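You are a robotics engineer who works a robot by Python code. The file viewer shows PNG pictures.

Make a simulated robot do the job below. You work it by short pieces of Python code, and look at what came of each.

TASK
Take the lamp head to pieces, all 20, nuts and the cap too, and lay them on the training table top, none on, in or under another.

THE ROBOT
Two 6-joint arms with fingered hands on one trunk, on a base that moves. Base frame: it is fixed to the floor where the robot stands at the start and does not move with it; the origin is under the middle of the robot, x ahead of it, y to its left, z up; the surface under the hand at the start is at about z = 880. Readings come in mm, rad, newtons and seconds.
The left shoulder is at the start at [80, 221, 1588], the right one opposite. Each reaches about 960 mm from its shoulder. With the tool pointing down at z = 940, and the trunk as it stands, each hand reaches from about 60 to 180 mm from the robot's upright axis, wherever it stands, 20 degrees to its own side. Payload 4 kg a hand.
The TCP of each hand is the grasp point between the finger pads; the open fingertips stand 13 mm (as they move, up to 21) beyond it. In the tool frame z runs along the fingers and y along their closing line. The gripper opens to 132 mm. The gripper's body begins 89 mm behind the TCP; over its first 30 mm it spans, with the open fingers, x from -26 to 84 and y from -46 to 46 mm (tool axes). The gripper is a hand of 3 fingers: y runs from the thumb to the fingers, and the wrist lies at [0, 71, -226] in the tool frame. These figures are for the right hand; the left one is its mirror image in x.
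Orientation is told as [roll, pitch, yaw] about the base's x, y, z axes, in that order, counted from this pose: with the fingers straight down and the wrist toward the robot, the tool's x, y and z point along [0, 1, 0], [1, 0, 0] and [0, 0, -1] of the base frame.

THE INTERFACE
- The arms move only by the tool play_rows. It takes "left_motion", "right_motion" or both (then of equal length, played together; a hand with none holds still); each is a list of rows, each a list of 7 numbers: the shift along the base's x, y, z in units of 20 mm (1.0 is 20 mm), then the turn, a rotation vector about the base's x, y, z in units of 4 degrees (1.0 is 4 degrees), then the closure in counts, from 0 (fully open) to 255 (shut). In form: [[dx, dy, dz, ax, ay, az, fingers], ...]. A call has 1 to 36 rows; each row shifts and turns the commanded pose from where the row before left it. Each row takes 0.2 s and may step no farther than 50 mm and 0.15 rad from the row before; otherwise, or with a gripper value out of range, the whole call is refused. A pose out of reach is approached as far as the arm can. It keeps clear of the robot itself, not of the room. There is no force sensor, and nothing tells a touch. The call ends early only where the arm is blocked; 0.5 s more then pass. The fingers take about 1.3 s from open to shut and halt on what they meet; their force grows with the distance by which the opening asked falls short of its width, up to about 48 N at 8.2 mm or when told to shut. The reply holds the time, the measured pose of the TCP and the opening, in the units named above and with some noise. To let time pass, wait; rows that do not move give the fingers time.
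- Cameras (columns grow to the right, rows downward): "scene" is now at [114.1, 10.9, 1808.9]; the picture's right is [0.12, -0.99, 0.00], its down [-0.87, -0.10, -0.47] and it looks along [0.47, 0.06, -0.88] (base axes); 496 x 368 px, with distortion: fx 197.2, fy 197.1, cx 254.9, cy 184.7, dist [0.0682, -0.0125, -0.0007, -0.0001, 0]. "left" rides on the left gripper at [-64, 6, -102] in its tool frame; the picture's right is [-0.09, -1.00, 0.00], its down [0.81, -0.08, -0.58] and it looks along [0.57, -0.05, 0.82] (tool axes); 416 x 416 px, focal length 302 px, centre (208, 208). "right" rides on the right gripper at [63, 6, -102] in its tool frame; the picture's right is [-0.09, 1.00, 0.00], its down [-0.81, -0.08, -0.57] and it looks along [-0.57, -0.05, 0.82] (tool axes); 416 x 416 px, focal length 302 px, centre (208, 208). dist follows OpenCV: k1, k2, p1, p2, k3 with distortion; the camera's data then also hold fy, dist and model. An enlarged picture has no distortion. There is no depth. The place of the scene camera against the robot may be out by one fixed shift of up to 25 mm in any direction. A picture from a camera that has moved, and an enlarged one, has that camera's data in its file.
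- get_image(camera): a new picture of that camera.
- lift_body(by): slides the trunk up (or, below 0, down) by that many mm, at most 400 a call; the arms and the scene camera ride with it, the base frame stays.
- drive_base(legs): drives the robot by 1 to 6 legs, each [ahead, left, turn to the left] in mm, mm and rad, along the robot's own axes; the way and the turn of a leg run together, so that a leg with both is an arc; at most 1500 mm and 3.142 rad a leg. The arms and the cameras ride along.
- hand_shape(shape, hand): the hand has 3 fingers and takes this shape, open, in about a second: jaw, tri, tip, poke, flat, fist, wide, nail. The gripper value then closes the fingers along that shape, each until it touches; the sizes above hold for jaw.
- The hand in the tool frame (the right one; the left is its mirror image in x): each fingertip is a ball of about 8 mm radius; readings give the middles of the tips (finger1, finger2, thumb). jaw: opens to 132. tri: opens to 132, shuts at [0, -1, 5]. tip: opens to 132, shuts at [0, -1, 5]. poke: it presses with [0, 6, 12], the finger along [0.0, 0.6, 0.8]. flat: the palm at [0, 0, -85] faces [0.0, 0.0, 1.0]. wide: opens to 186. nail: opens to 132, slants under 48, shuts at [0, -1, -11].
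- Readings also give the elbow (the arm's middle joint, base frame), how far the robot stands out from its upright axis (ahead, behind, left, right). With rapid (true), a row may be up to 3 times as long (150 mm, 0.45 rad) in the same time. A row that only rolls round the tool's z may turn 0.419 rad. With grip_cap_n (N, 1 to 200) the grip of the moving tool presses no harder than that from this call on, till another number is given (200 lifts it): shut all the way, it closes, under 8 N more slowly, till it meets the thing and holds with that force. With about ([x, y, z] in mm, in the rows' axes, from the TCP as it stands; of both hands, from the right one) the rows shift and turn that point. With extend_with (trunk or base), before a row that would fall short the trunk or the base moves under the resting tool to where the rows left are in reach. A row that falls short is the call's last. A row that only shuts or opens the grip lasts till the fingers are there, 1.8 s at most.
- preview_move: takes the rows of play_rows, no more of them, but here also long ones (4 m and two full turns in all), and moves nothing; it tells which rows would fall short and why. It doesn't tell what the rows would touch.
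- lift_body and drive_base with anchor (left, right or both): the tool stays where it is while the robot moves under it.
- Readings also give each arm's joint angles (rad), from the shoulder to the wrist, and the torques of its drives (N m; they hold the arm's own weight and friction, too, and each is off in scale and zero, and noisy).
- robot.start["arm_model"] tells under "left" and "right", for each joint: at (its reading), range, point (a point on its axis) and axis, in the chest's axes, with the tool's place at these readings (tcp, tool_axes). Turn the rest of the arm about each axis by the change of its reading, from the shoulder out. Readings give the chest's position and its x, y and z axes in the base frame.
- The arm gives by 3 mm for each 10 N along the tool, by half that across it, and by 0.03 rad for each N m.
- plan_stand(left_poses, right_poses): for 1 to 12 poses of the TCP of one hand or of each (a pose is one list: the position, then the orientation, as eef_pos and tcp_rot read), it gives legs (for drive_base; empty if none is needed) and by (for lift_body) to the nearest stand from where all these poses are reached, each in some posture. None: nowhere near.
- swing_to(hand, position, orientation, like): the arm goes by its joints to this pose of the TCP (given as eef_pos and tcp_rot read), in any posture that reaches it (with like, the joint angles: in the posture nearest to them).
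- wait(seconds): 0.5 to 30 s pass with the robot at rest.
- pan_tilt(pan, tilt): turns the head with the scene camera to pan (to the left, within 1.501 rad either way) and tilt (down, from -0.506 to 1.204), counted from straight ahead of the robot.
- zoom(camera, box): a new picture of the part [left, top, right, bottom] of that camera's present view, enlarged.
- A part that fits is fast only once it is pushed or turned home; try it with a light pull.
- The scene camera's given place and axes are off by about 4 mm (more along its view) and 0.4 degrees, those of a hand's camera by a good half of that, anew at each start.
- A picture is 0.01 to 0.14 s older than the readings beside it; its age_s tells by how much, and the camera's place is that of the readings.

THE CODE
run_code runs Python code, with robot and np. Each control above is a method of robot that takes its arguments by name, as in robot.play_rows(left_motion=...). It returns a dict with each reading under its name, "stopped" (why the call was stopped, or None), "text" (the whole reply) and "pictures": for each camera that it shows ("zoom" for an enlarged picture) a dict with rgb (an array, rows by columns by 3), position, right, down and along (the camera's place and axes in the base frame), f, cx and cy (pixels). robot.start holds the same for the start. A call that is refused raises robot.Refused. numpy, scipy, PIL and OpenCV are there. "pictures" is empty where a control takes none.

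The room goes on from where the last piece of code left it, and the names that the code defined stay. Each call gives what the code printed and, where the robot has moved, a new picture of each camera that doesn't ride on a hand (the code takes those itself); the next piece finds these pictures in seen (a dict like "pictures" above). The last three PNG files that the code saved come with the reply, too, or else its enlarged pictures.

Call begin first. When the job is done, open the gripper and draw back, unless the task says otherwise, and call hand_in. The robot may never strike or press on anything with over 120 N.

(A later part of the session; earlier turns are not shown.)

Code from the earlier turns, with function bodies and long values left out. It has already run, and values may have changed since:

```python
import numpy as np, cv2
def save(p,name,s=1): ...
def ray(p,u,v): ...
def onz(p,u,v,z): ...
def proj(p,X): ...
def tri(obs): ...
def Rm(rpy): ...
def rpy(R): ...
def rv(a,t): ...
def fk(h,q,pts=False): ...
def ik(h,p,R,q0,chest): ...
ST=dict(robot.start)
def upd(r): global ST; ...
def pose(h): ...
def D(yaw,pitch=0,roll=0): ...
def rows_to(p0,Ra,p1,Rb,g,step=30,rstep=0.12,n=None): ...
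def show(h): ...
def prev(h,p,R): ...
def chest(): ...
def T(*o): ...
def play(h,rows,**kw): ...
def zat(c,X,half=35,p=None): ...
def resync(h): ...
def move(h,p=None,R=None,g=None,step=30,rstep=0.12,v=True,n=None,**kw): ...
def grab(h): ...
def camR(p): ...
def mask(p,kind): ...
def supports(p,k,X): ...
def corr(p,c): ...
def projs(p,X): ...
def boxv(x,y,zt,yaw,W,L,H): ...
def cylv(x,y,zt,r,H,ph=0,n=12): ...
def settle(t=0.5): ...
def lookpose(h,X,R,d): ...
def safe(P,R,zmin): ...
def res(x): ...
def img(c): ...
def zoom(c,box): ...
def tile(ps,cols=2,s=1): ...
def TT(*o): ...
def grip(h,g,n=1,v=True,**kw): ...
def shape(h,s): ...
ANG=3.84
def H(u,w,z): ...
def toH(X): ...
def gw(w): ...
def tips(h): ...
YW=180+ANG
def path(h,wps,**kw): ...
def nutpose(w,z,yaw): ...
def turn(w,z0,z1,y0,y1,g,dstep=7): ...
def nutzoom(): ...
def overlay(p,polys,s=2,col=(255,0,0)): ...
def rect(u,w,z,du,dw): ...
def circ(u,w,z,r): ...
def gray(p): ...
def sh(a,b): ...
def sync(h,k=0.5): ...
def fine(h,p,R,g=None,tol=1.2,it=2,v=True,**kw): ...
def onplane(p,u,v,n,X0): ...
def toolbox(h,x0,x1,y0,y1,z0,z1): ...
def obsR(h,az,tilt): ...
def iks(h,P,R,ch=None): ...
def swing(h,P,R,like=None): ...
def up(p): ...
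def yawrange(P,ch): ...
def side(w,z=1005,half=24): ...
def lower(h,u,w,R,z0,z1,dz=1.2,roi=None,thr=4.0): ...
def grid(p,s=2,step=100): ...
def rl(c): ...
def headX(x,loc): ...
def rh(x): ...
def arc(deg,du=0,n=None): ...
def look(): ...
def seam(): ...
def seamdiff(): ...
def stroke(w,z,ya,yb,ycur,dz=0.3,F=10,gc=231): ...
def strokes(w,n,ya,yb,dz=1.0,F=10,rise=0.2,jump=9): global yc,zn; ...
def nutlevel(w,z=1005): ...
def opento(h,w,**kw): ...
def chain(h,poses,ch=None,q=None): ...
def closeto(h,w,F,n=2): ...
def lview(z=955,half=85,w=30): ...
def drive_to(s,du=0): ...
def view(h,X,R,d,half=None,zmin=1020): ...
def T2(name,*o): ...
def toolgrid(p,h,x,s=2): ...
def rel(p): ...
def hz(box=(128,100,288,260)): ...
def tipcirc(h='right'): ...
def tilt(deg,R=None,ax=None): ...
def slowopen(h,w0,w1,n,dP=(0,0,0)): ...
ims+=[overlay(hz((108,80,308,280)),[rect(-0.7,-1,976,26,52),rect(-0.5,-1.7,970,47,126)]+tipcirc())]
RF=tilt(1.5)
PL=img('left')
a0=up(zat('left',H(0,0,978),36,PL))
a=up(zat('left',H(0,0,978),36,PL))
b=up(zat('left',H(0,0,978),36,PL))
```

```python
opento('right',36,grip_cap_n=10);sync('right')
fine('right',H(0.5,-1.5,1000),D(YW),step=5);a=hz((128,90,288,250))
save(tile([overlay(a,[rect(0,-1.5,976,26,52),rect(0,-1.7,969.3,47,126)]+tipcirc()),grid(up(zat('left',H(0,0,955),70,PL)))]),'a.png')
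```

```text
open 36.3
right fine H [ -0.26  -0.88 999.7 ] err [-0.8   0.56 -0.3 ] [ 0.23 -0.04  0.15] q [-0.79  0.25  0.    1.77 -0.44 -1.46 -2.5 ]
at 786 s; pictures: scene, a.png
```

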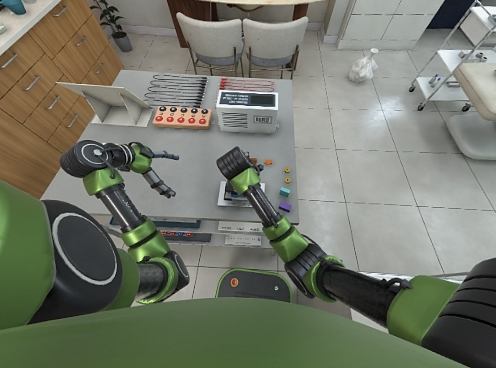

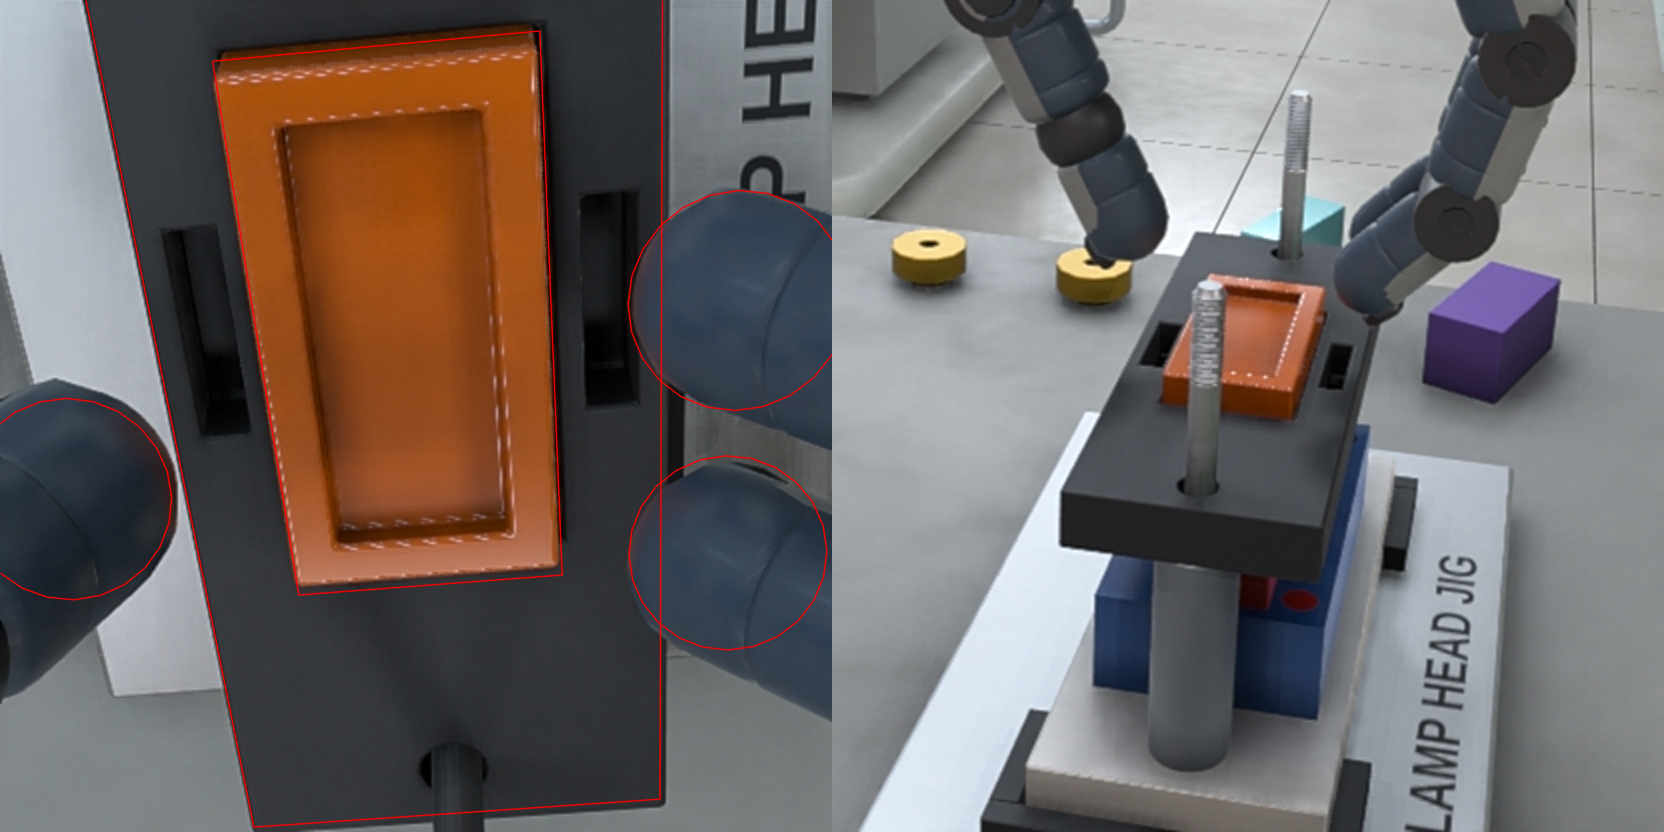

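```python
opento('right',25.5,grip_cap_n=10);print(ST['right_fingertips'])
fine('right',H(0,-1.5,990),D(YW),step=4)
for z in (986,984.5,983.2):
    move('right',H(0,-1.5,z),step=2,v=False);settle();print(z,[toH(t) for t in tips('right')],ST['right_joint torques'])
a0=up(zat('left',H(0,0,978),30,PL));a1=hz()
closeto('right',17,8);print([toH(t) for t in tips('right')],ST['right_joint torques'])
a=up(zat('left',H(0,0,978),30,PL))
save(tile([a0,a,a1,hz()],2),'a.png',1.6)
```

```text
open 25.6
[[12.0, 19.5, 5.0], [-11.9, 20.3, 4.5], [0.2, -22.3, 4.3]]
right fine H [ -0.83  -1.95 990.7 ] err [-0.8 -0.5  0.7] [ 0.23 -0.04  0.15] q [-0.79  0.24  0.    1.76 -0.44 -1.44 -2.49]
986 [array([-22.04, -13.78, 980.73]), array([-21.2 ,   9.32, 980.63]), array([ 21.43,  -2.67, 980.82])] [0.27, 11.1, 2.54, 6.19, 0.0, 0.39, 0.97]
984.5 [array([-22.15, -13.88, 979.23]), array([-21.31,   9.23, 979.13]), array([ 21.33,  -2.77, 979.32])] [0.84, 10.93, 2.64, 6.22, -0.04, 0.4, 0.95]
983.2 [array([-20.94, -13.66, 980.98]), array([-20.1 ,   9.44, 980.87]), array([ 22.53,  -2.55, 980.98])] [0.66, 10.72, 2.31, 6.5, -0.04, 0.37, 0.97]
closed w 22.1 span-16 18.0 [[12.3, 17.6, 5.8], [-11.8, 17.7, 4.8], [0.1, -16.4, 3.5]]
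[array([-17.52, -14.63, 979.93]), array([-17.68,   9.47, 981.03]), array([ 16.45,  -2.35, 982.32])] [0.85, 10.17, 2.79, 5.63, -0.06, 0.45, 0.93]
at 796 s; pictures: scene, a.png
```

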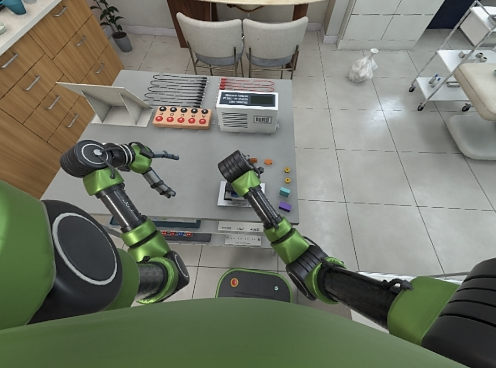

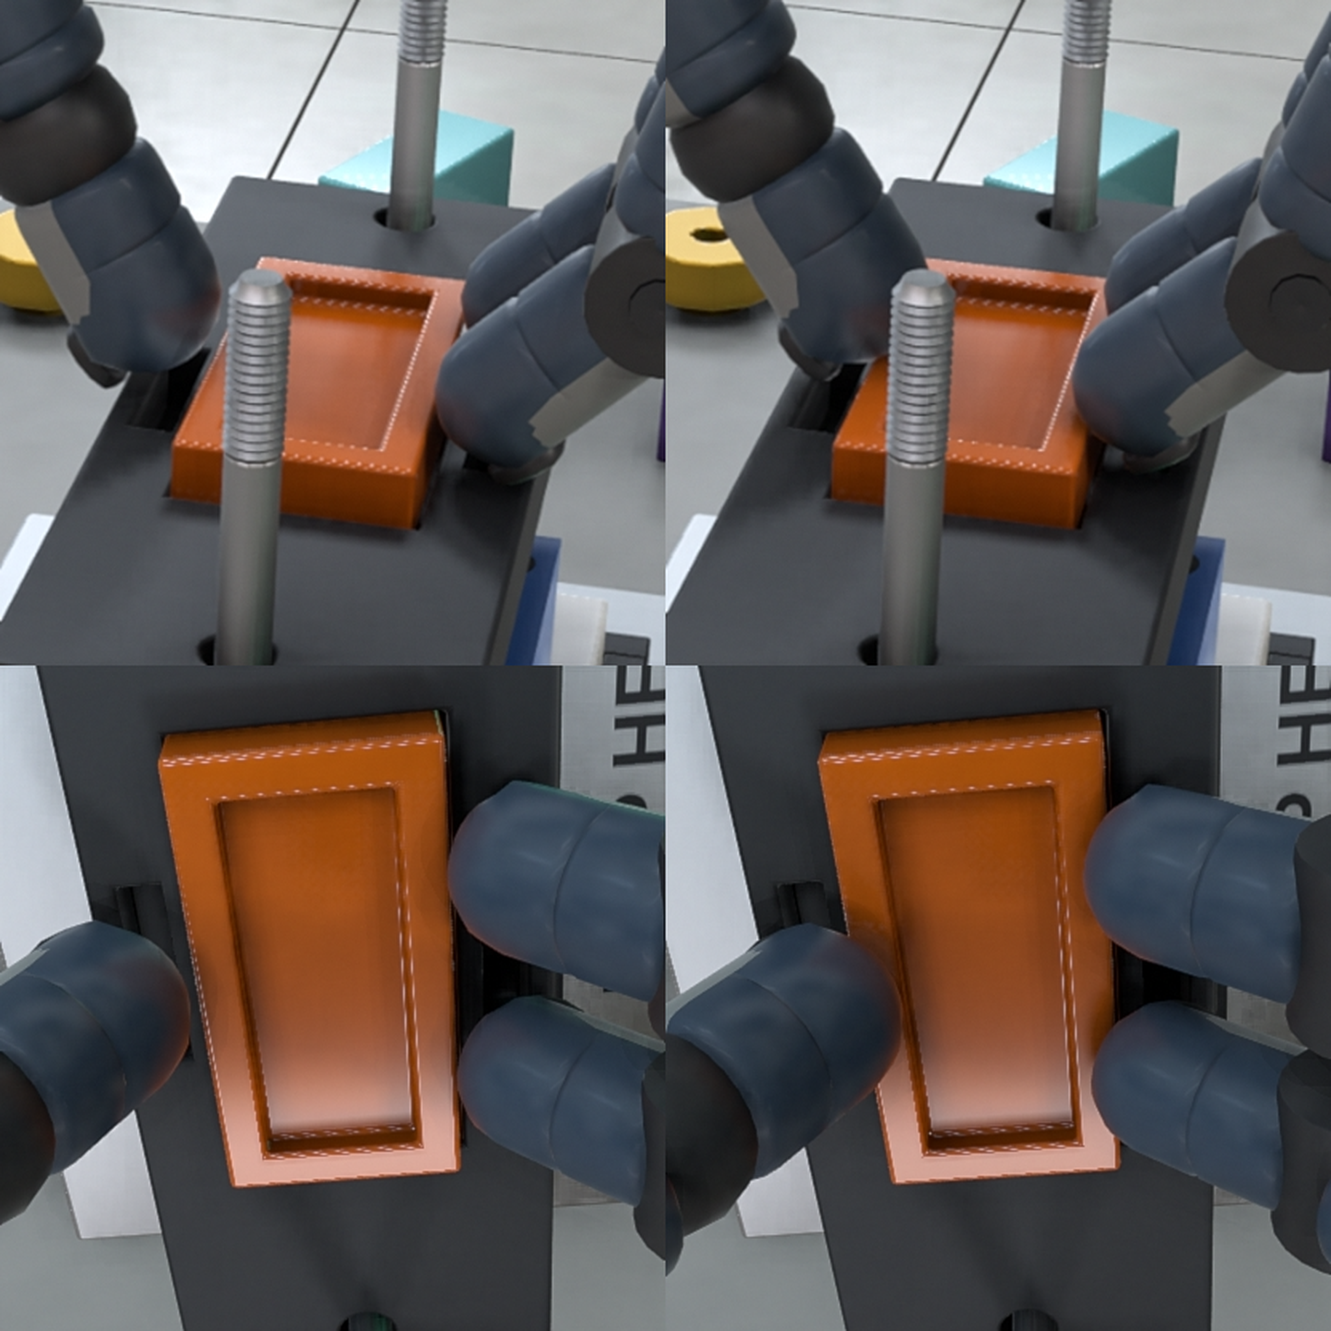

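```python
opento('right',30,grip_cap_n=10);sync('right',0.3)
move('right',H(0,-1.5,990),step=3,v=False)
opento('right',26);print(ST['right_fingertips'])
fine('right',H(0,-1.5,988),D(YW),step=4)
t0=ST['right_joint torques'][1];ss=[]
for z in np.arange(986,978,-1.):
    move('right',H(0,-1.5,z),step=2,v=False);settle();dt=ST['right_joint torques'][1]-t0
    print(z,toH(pose('right')[0]),np.array([toH(t)[2] for t in tips('right')]),round(dt,2),ST['right_joint torques'][3]);ss.append(up(zat('left',H(0,0,978),30,PL)))
    if dt<-1.3: break
save(tile(ss[-4:],2),'a.png',1.8)
```

```text
open 27.7
open 24.5
[[12.1, 20.7, 6.3], [-12.3, 20.8, 5.9], [0.1, -22.1, 4.2]]
right fine H [  0.19  -0.11 988.  ] err [0.1 1.4 0. ] [0.11 0.12 0.2 ] q [-0.79  0.24  0.    1.75 -0.44 -1.44 -2.48]
986.0 [ -0.44  -0.57 986.8 ] [980.56 982.51 981.61] 0.61 6.86
985.0 [  1.24   0.52 985.8 ] [979.56 981.51 980.61] 0.11 6.39
984.0 [  0.04  -0.9  985.8 ] [979.56 981.51 980.61] -0.02 6.68
983.0 [  0.35   0.68 982.6 ] [976.36 978.31 977.41] 0.33 6.22
982.0 [ -1.46   0.7  983.3 ] [978.72 978.97 978.15] -0.97 6.11
981.0 [ -1.66   0.71 983.2 ] [978.47 978.9  978.01] -1.23 5.48
980.0 [  0.45   0.77 984.2 ] [978.94 979.77 979.14] -3.12 4.15
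at 809 s; pictures: scene, a.png
```

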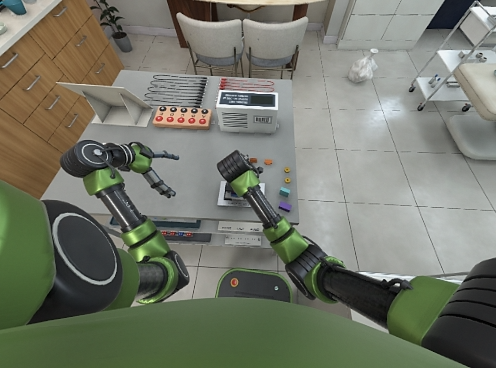

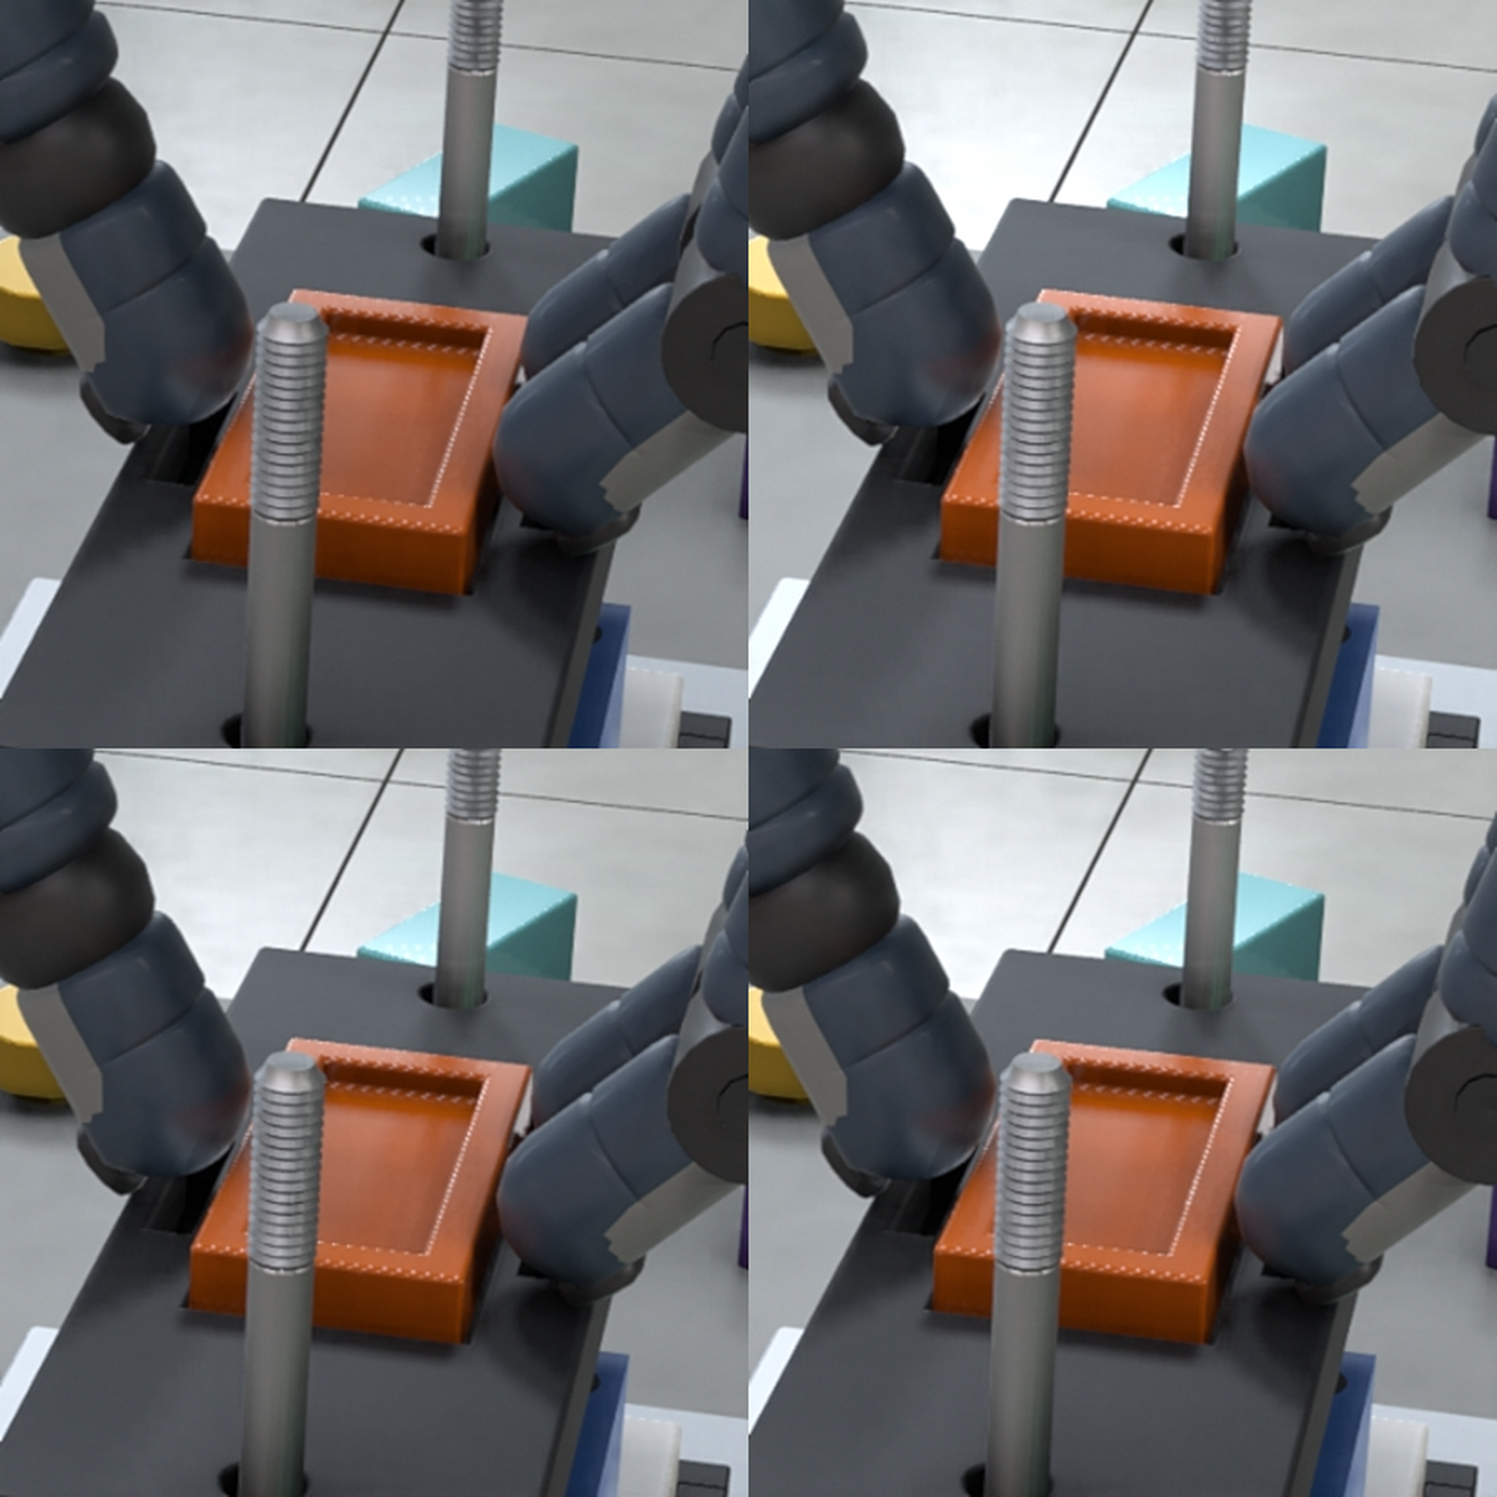

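```python
move('right',H(0,-1.5,981),step=2,v=False)
closeto('right',18,6);print([toH(t) for t in tips('right')],ST['right_joint torques'])
a=up(zat('left',H(0,0,978),30,PL));a1=hz()
move('right',H(0,-1.5,988),step=1.4,v=False);b=up(zat('left',H(0,0,978),30,PL));print(ST['right_fingertips'],ST['right_joint torques'])
save(tile([a,b,a1,hz()],2),'a.png',1.6)
```

```text
closed w 24.6 span-16 19.7 [[11.9, 18.7, 4.3], [-12.4, 18.3, 4.3], [-0.7, -17.2, 3.0]]
[array([-19.54, -12.9 , 979.03]), array([-19.22,  11.4 , 979.08]), array([ 16.32,  -0.18, 980.25])] [0.93, 9.64, 2.37, 5.63, 0.11, 0.29, 0.97]
[[11.5, 15.8, 4.9], [-11.7, 15.5, 4.2], [-0.9, -15.3, 2.8]] [0.73, 11.19, 2.56, 6.77, -0.02, 0.4, 0.95]
at 813 s; pictures: scene, a.png
```

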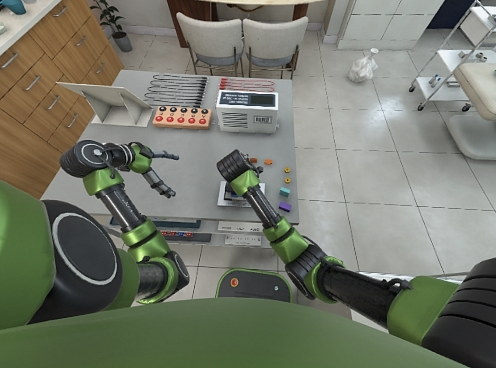

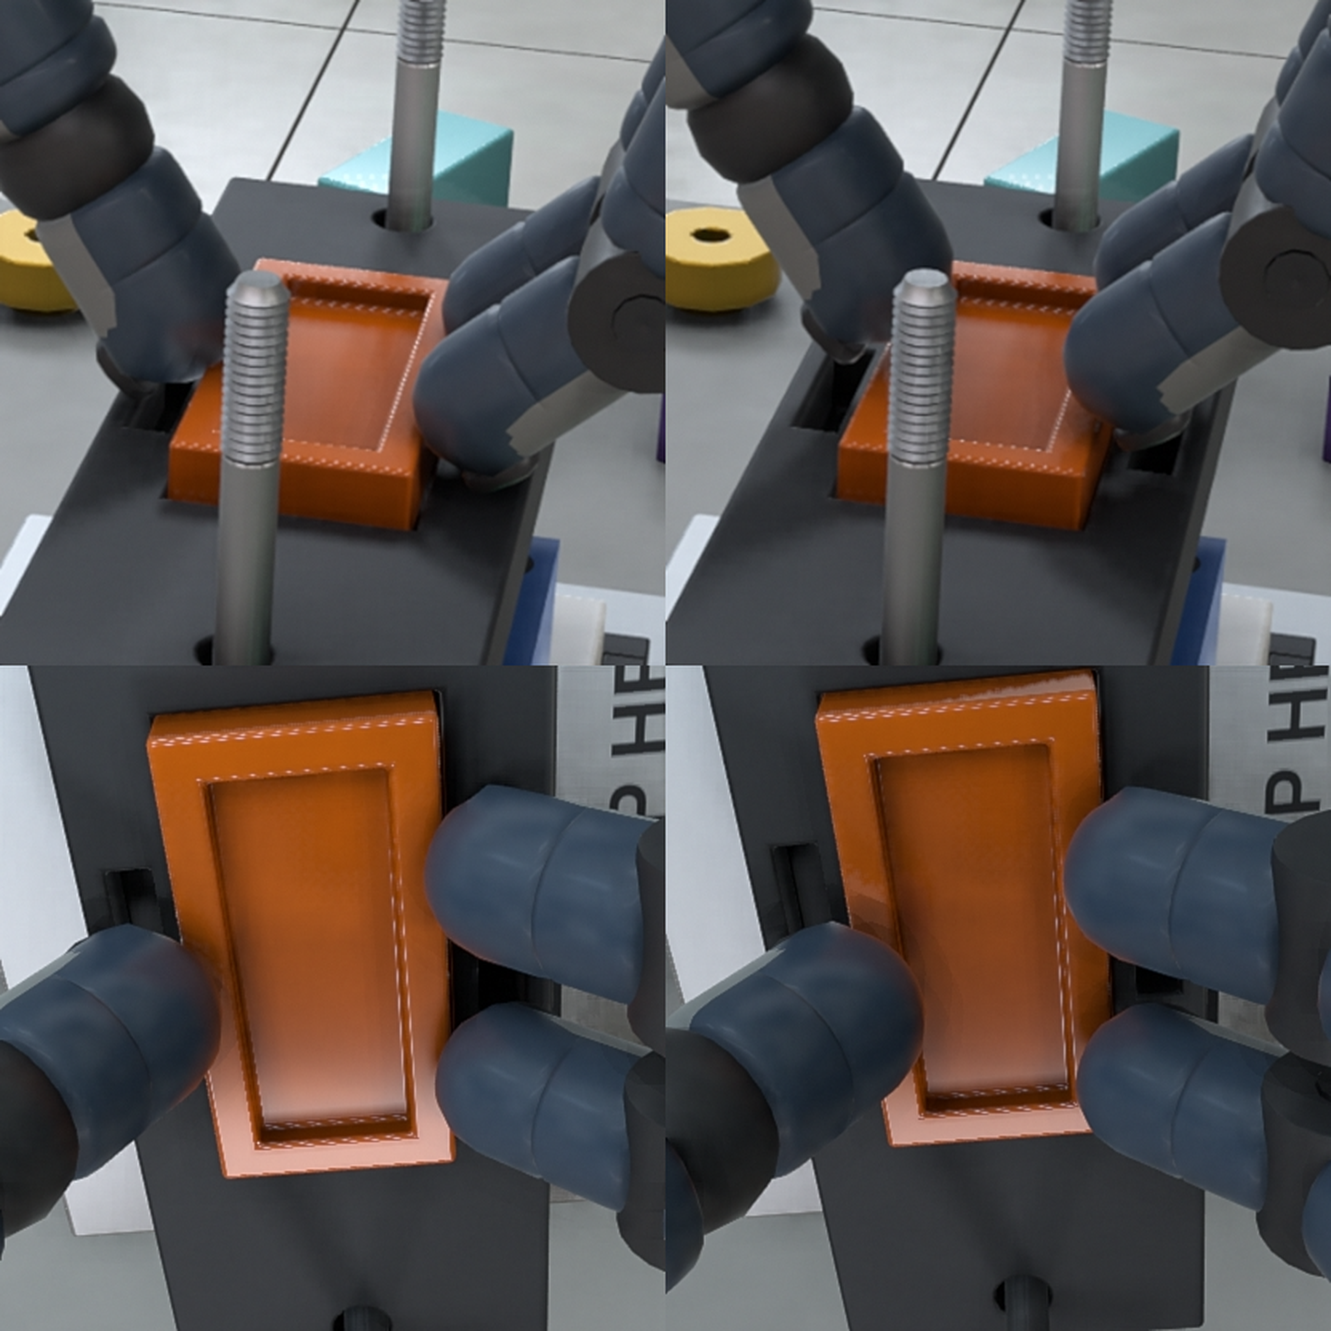

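```python
opento('right',32,grip_cap_n=10);sync('right',0.3)
move('right',H(0,-1.5,1035),step=10,v=False)
shape('right','nail');opento('right',32,grip_cap_n=10);print(ST['right_fingertips'])
fine('right',H(0,-1.5,990),D(YW),step=10)
fine('right',H(1.5,-1.5,975),D(YW),step=4)
print([toH(t) for t in tips('right')])
a=up(zat('left',H(0,0,978),30,PL))
move('right',H(1.5,-1.5,971.3),step=2,v=False);settle();print([toH(t) for t in tips('right')],ST['right_joint torques'])
b=up(zat('left',H(0,0,978),30,PL))
save(tile([a,b],2),'a.png',1.8)
```

```text
open 31.9
open 31.3
[[12.0, 24.0, -11.0], [-12.5, 24.5, -11.1], [-0.4, -24.8, -12.2]]
right fine H [  0.67   1.06 989.1 ] err [ 0.5  2.6 -0.9] [0.1  0.18 0.2 ] q [-0.79  0.24  0.    1.75 -0.44 -1.44 -2.48]
right fine H [  1.54  -2.51 975.8 ] err [ 0.1 -1.   0.8] [ 0.08 -0.28 -0.25] q [-0.79  0.23  0.    1.72 -0.45 -1.4  -2.46]
[array([-22.57, -14.41, 986.67]), array([-22.96,  10.09, 986.79]), array([ 26.28,  -2.23, 988.12])]
[array([-23.32, -13.56, 980.37]), array([-23.71,  10.94, 980.49]), array([ 25.53,  -1.38, 981.82])] [0.62, 10.37, 2.66, 6.85, -0.03, 0.46, 0.95]
at 828 s; pictures: scene, a.png
```

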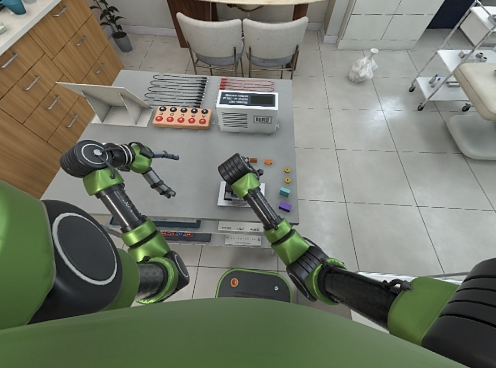

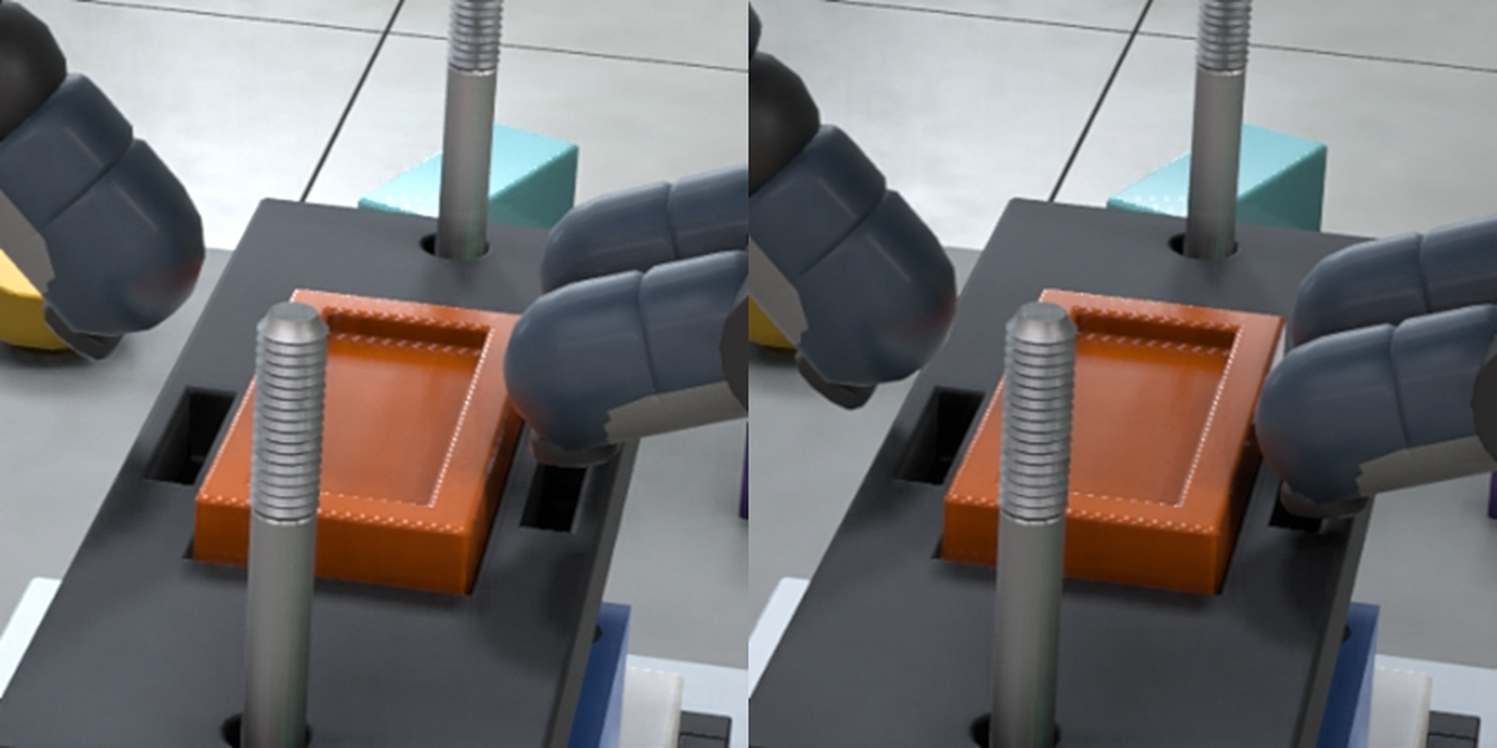

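```python
move('right',H(-1.8,-1.5,971.8),step=2,v=False);settle();print([toH(t) for t in tips('right')])
closeto('right',4,5);print([toH(t) for t in tips('right')],ST['right_joint torques'])
a=up(zat('left',H(0,0,978),30,PL));a1=hz()
move('right',H(-1.8,-1.5,979),step=2,v=False);b=up(zat('left',H(0,0,978),30,PL));print(ST['right_fingertips'],ST['right_joint torques'])
save(tile([a,b,a1,hz()],2),'a.png',1.6)
```

```text
[array([-26.07, -12.74, 981.9 ]), array([-26.44,  11.76, 982.  ]), array([ 22.79,  -0.6 , 983.3 ])]
closed w 15.6 span-16 17.2 [[12.5, 16.1, -10.8], [-12.6, 15.6, -10.9], [0.1, -17.4, -12.0]]
[array([-18.11, -13.18, 982.38]), array([-17.47,  11.92, 982.46]), array([ 15.45,  -0.96, 983.84])] [0.6, 10.06, 2.36, 6.03, 0.08, 0.17, 0.93]
[[12.5, 16.1, -10.8], [-12.6, 15.6, -10.9], [0.1, -17.4, -12.0]] [0.08, 10.75, 2.72, 6.53, -0.16, 0.34, 0.96]
at 832 s; pictures: scene, a.png
```

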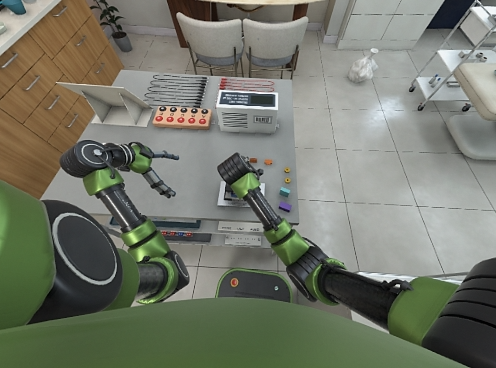

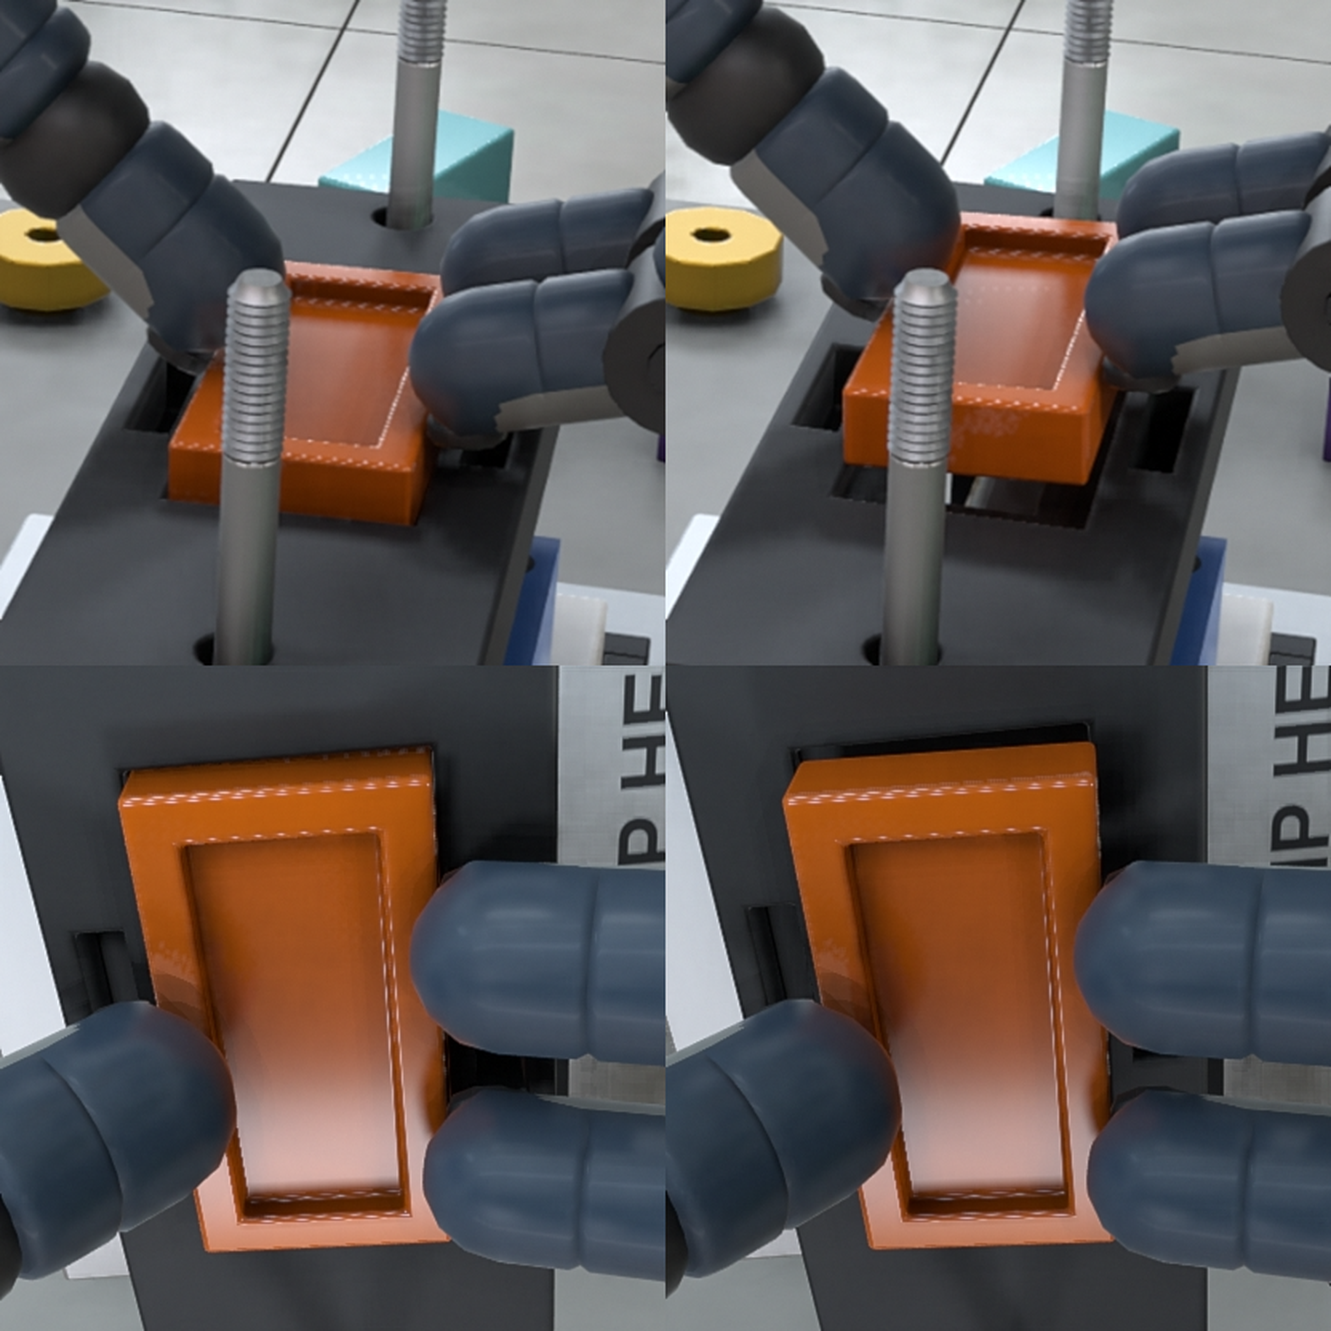

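```python
q=chain('right',[(H(180,35,990),D(YW)),(H(180,35,884),D(YW))])
move('right',H(-1.8,-1.5,995),step=4,v=False);a=hz()
move('right',H(110,-1.5,995),step=8,v=False)
move('right',H(175,35,940),step=10,v=False);b=hz()
lower('right',175,35,D(YW),889,880,roi=(170,130,240,250))
PL=img('left');c=up(zat('left',H(175,35,890),28,PL))
save(tile([a,b,hz(),c],4),'a.png',1.1)
```

```text
[180.  35. 990.] 184 [-0.64  0.74  0.    0.94 -0.4  -1.1  -2.49] OK
[180.  35. 884.] 184 [-0.64  0.92  0.    0.27 -0.59 -0.67 -2.2 ] OK
['z887.8 e0.8 dt-0.4 d2.4', 'z886.6 e-0.4 dt-0.2 d1.4', 'z885.4 e0.2 dt-1.5 d8.2', 'z884.2 e1.3 dt-2.6 d7.2']
at 847 s; pictures: scene, a.png
```

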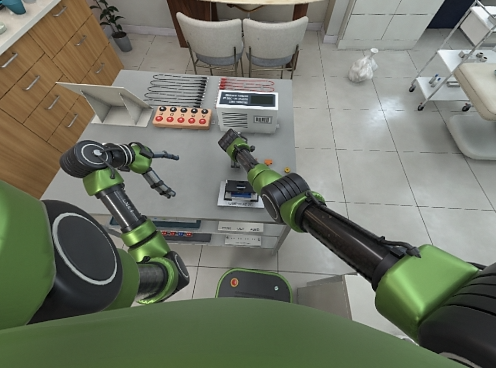

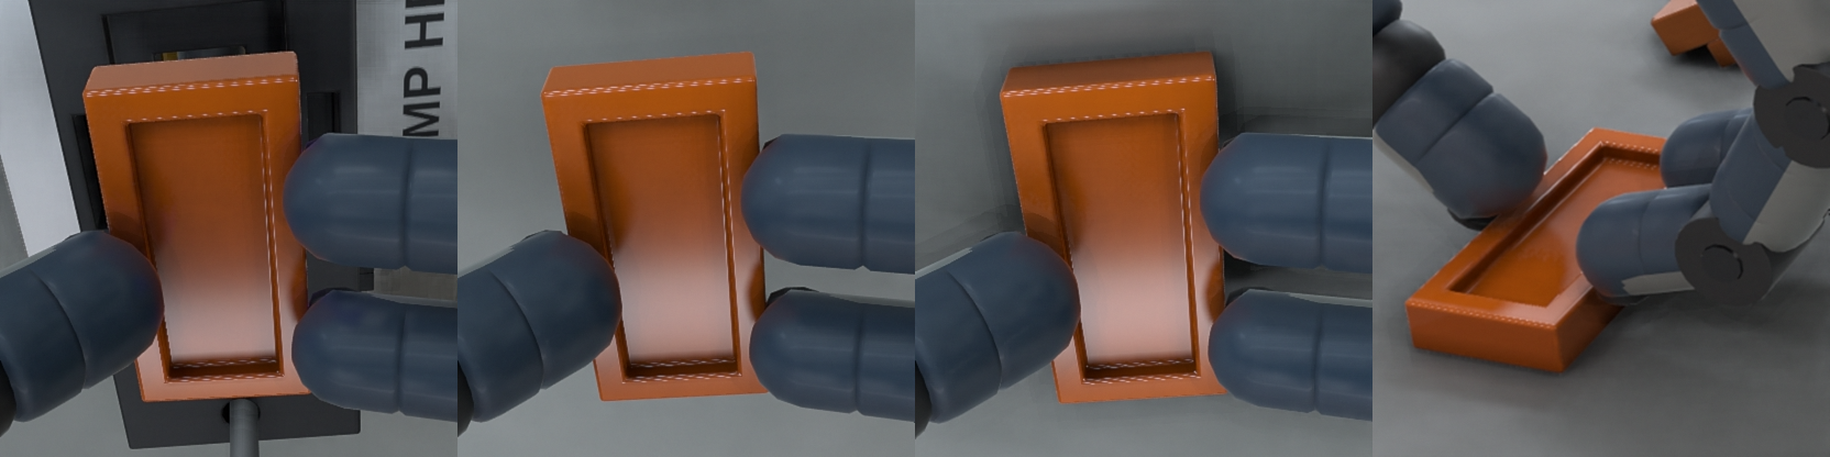

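```python
move('right',H(175,35,885.3),v=False)
opento('right',34);sync('right')
move('right',H(175,35,940),step=10,v=False);a=img('right')
move('right',H(120,0,1050),v=False)
shape('right','jaw');opento('right',62,grip_cap_n=15)
move('right',H(0,-1.5,1040),v=False)
fine('right',H(0,-1.5,1000),D(YW),step=10);b=rel(img('right'))
PL=img('left')
Mp=[rect(0,-1.7,969.5,47,126),circ(0,55,1010,2.5),circ(0,-55,1010,2.5)]
save(tile([grid(a),overlay(b,Mp+tipcirc())]),'a.png')
```

```text
open 35.1
open 61.0
right fine H [   0.33   -2.53 1001.2 ] err [ 0.4 -1.   1.2] [0.22 0.07 0.2 ] q [-0.78  0.25  0.    1.77 -0.44 -1.46 -2.5 ]
at 860 s; pictures: scene, a.png
```

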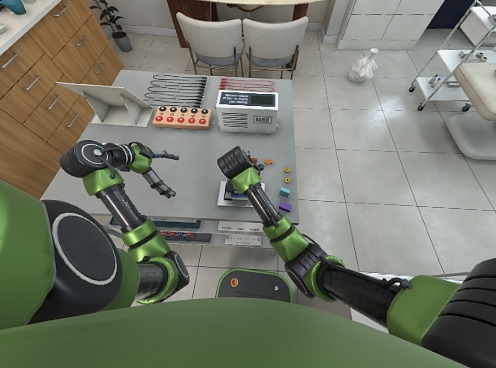

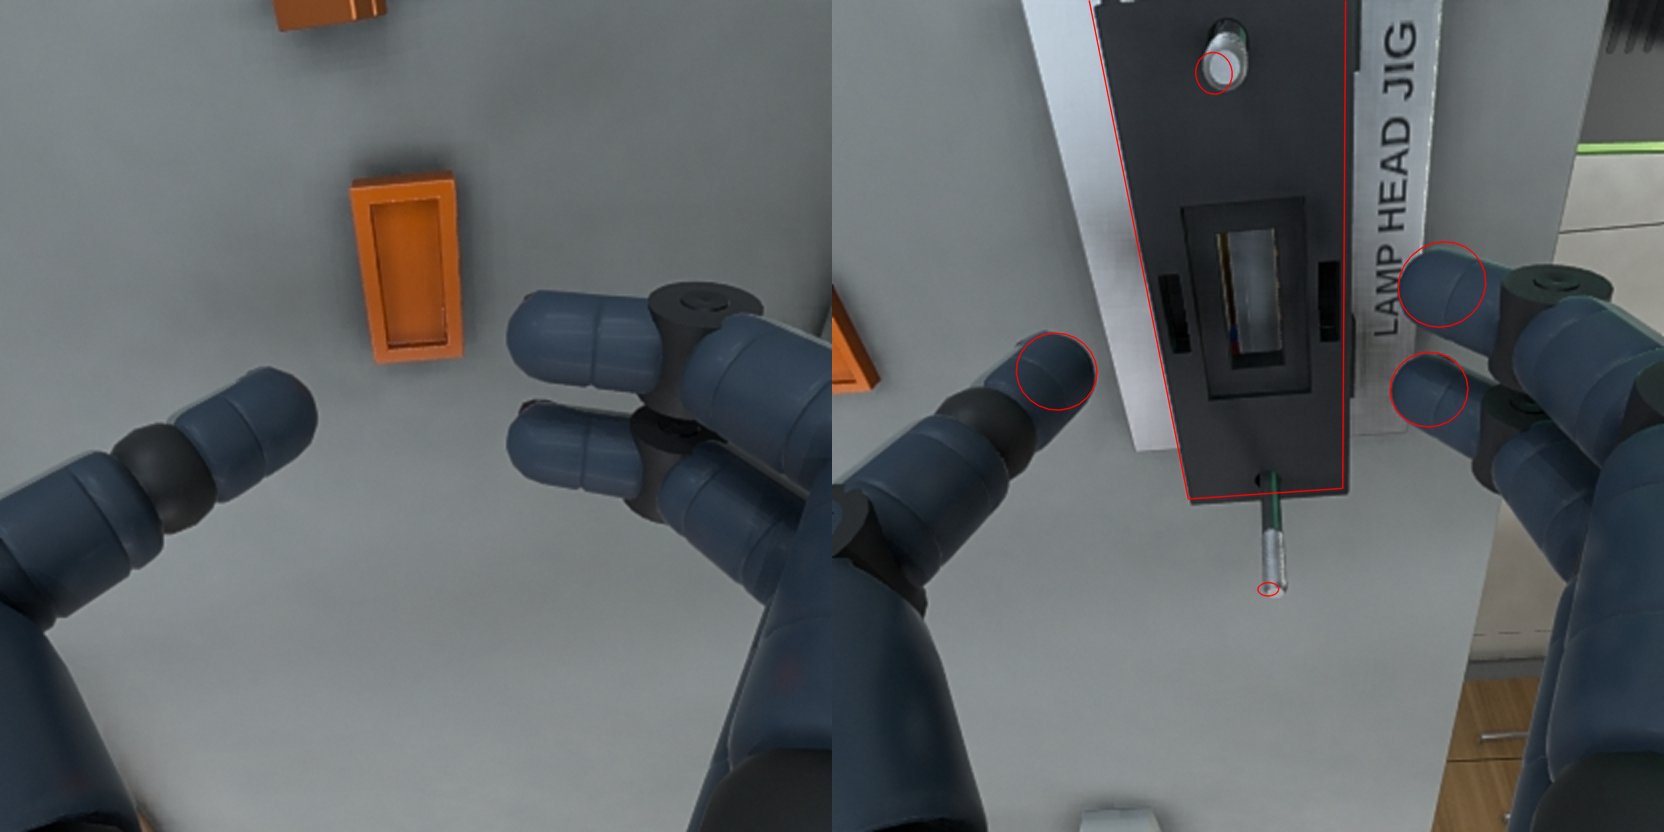

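```python
fine('right',H(-0.9,-1.0,971.2),D(YW),step=6);print([toH(t) for t in tips('right')])
closeto('right',39,9)
ss=[lview(965,70,10)]
for z in (976,986,998):
    move('right',H(-0.9,-0.5,z),step=2,v=False);print(z,toH(pose('right')[0]),np.array(ST['right_joint torques'])[[0,1,3]]);ss.append(lview(965,70,10))
    if ST['right_joint torques'][1]>13.2: break
save(tile(ss,4),'a.png',1.1)
```

```text
right fine H [  0.23  -1.02 970.6 ] err [ 1.13  0.06 -0.6 ] [-0.35  0.15 -0.31] q [-0.79  0.23  0.    1.71 -0.46 -1.4  -2.45]
[array([-38.65, -12.64, 965.59]), array([-38.02,  11.26, 965.54]), array([ 39.52,  -1.46, 966.08])]
closed w 45.0 span-16 44.4 [[12.7, 29.8, 5.0], [-12.1, 31.0, 5.7], [0.0, -30.0, 3.2]]
976 [ -1.65   0.81 975.4 ] [ 0.89 11.54  6.5 ]
986 [ -1.67   0.51 984.6 ] [ 1.08 11.63  6.86]
998 [ -1.1    0.07 996.9 ] [ 1.54 10.97  7.  ]
at 870 s; pictures: scene, a.png
```

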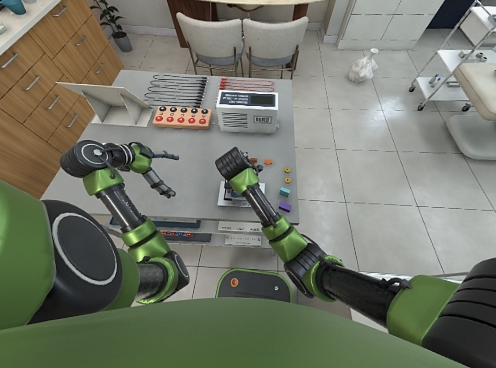

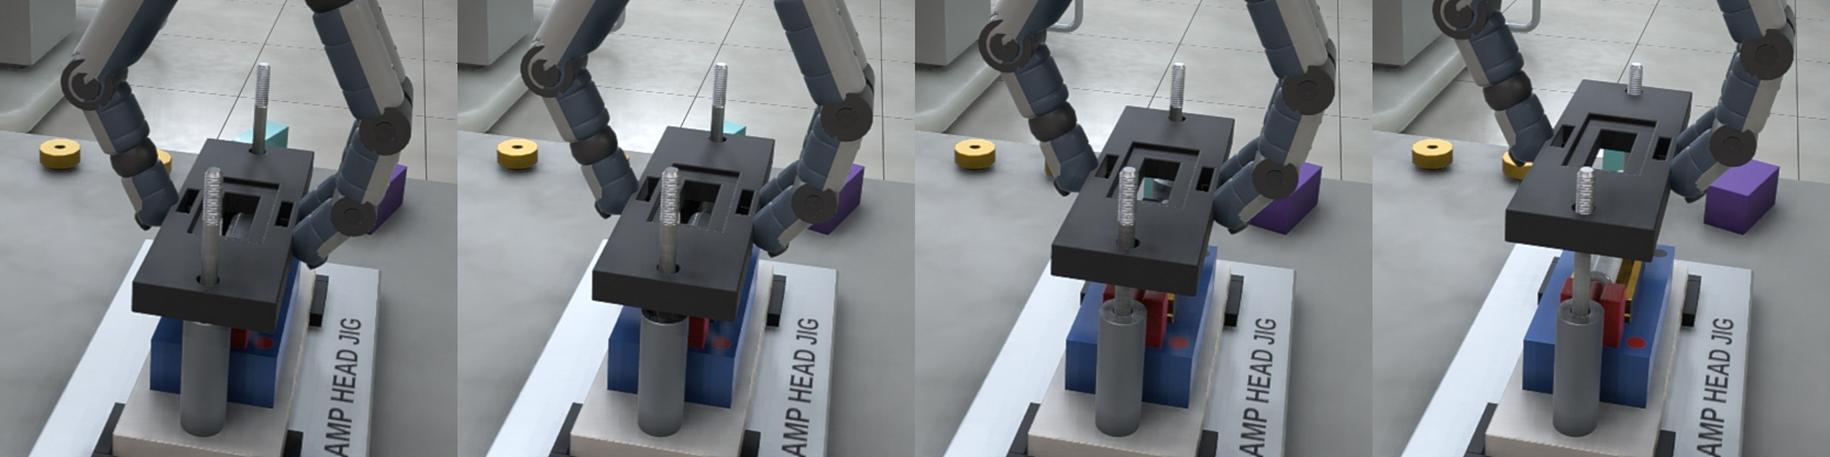

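```python
move('right',H(-0.9,-0.5,1028),step=2.5,v=False);a=lview(985,70,10)
move('right',H(-0.9,-0.5,1050),step=6,v=False)
drive_to(450)
move('right',H(15,560,1000),D(YW),step=15,v=False)
move('right',H(15,560,920),D(YW),step=15,v=False)
lower('right',15,560,D(YW),898,888,roi=(160,100,250,280))
PL=img('left');b=up(zat('left',H(15,560,895),70,PL))
save(tile([a,b,img('right')],3),'a.png',1.2)
```

```text
drive None [60.0, 443.7, 0.001] right at [   0.89  453.76 1050.1 ]
['z896.8 e0.5 dt0.7 d2.0', 'z895.6 e-1.1 dt0.5 d2.1', 'z894.4 e0.3 dt0.5 d3.8', 'z893.2 e1.3 dt-0.3 d2.6', 'z892.0 e2.3 dt-0.9 d3.6', 'z890.8 e2.7 dt-1.5 d3.6']
at 889 s; pictures: scene, a.png
```

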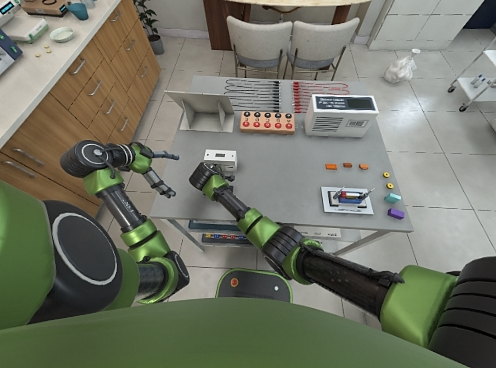

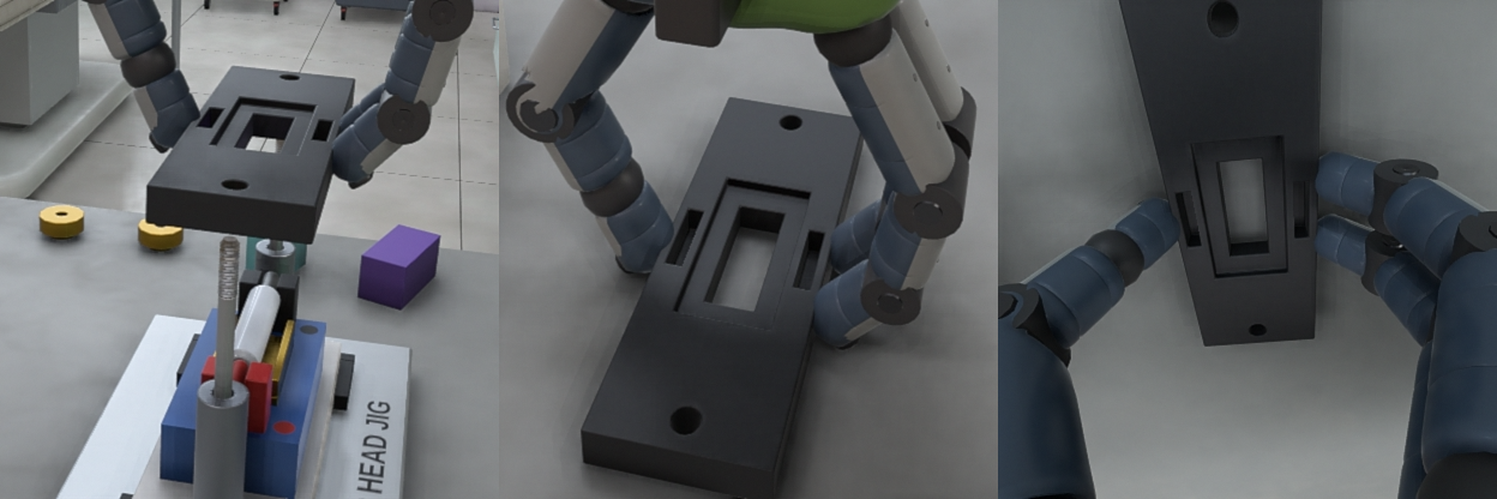

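```python
move('right',H(15,560,892.5),v=False)
opento('right',60);sync('right')
move('right',H(15,560,950),step=10,v=False);a=img('right')
move('right',H(0,400,1080),D(YW),g=gw(110),v=False,grip_cap_n=20)
drive_to(0)
V3=[]
X=H(0,0,940)
for R,d in [(D(YW,0,0),250),(D(YW,-35,0),310),(obsR('right',ANG+90,-25),290)]:
    v=view('right',X,R,d,half=302*72/d)
    if v: V3.append(v)
PL=img('left');l3=up(zat('left',H(0,10,940),45,PL))
save(tile([grid(v[1]) for v in V3]+[grid(l3)]),'a.png')
```

```text
open 60.2
drive None [95.1, 7.6, 0.001] right at [   2.32  -38.64 1080.7 ]
skip [  79.52 -113.7  1070.12] 2.355105368817001e-14
at 902 s; pictures: scene, a.png
```

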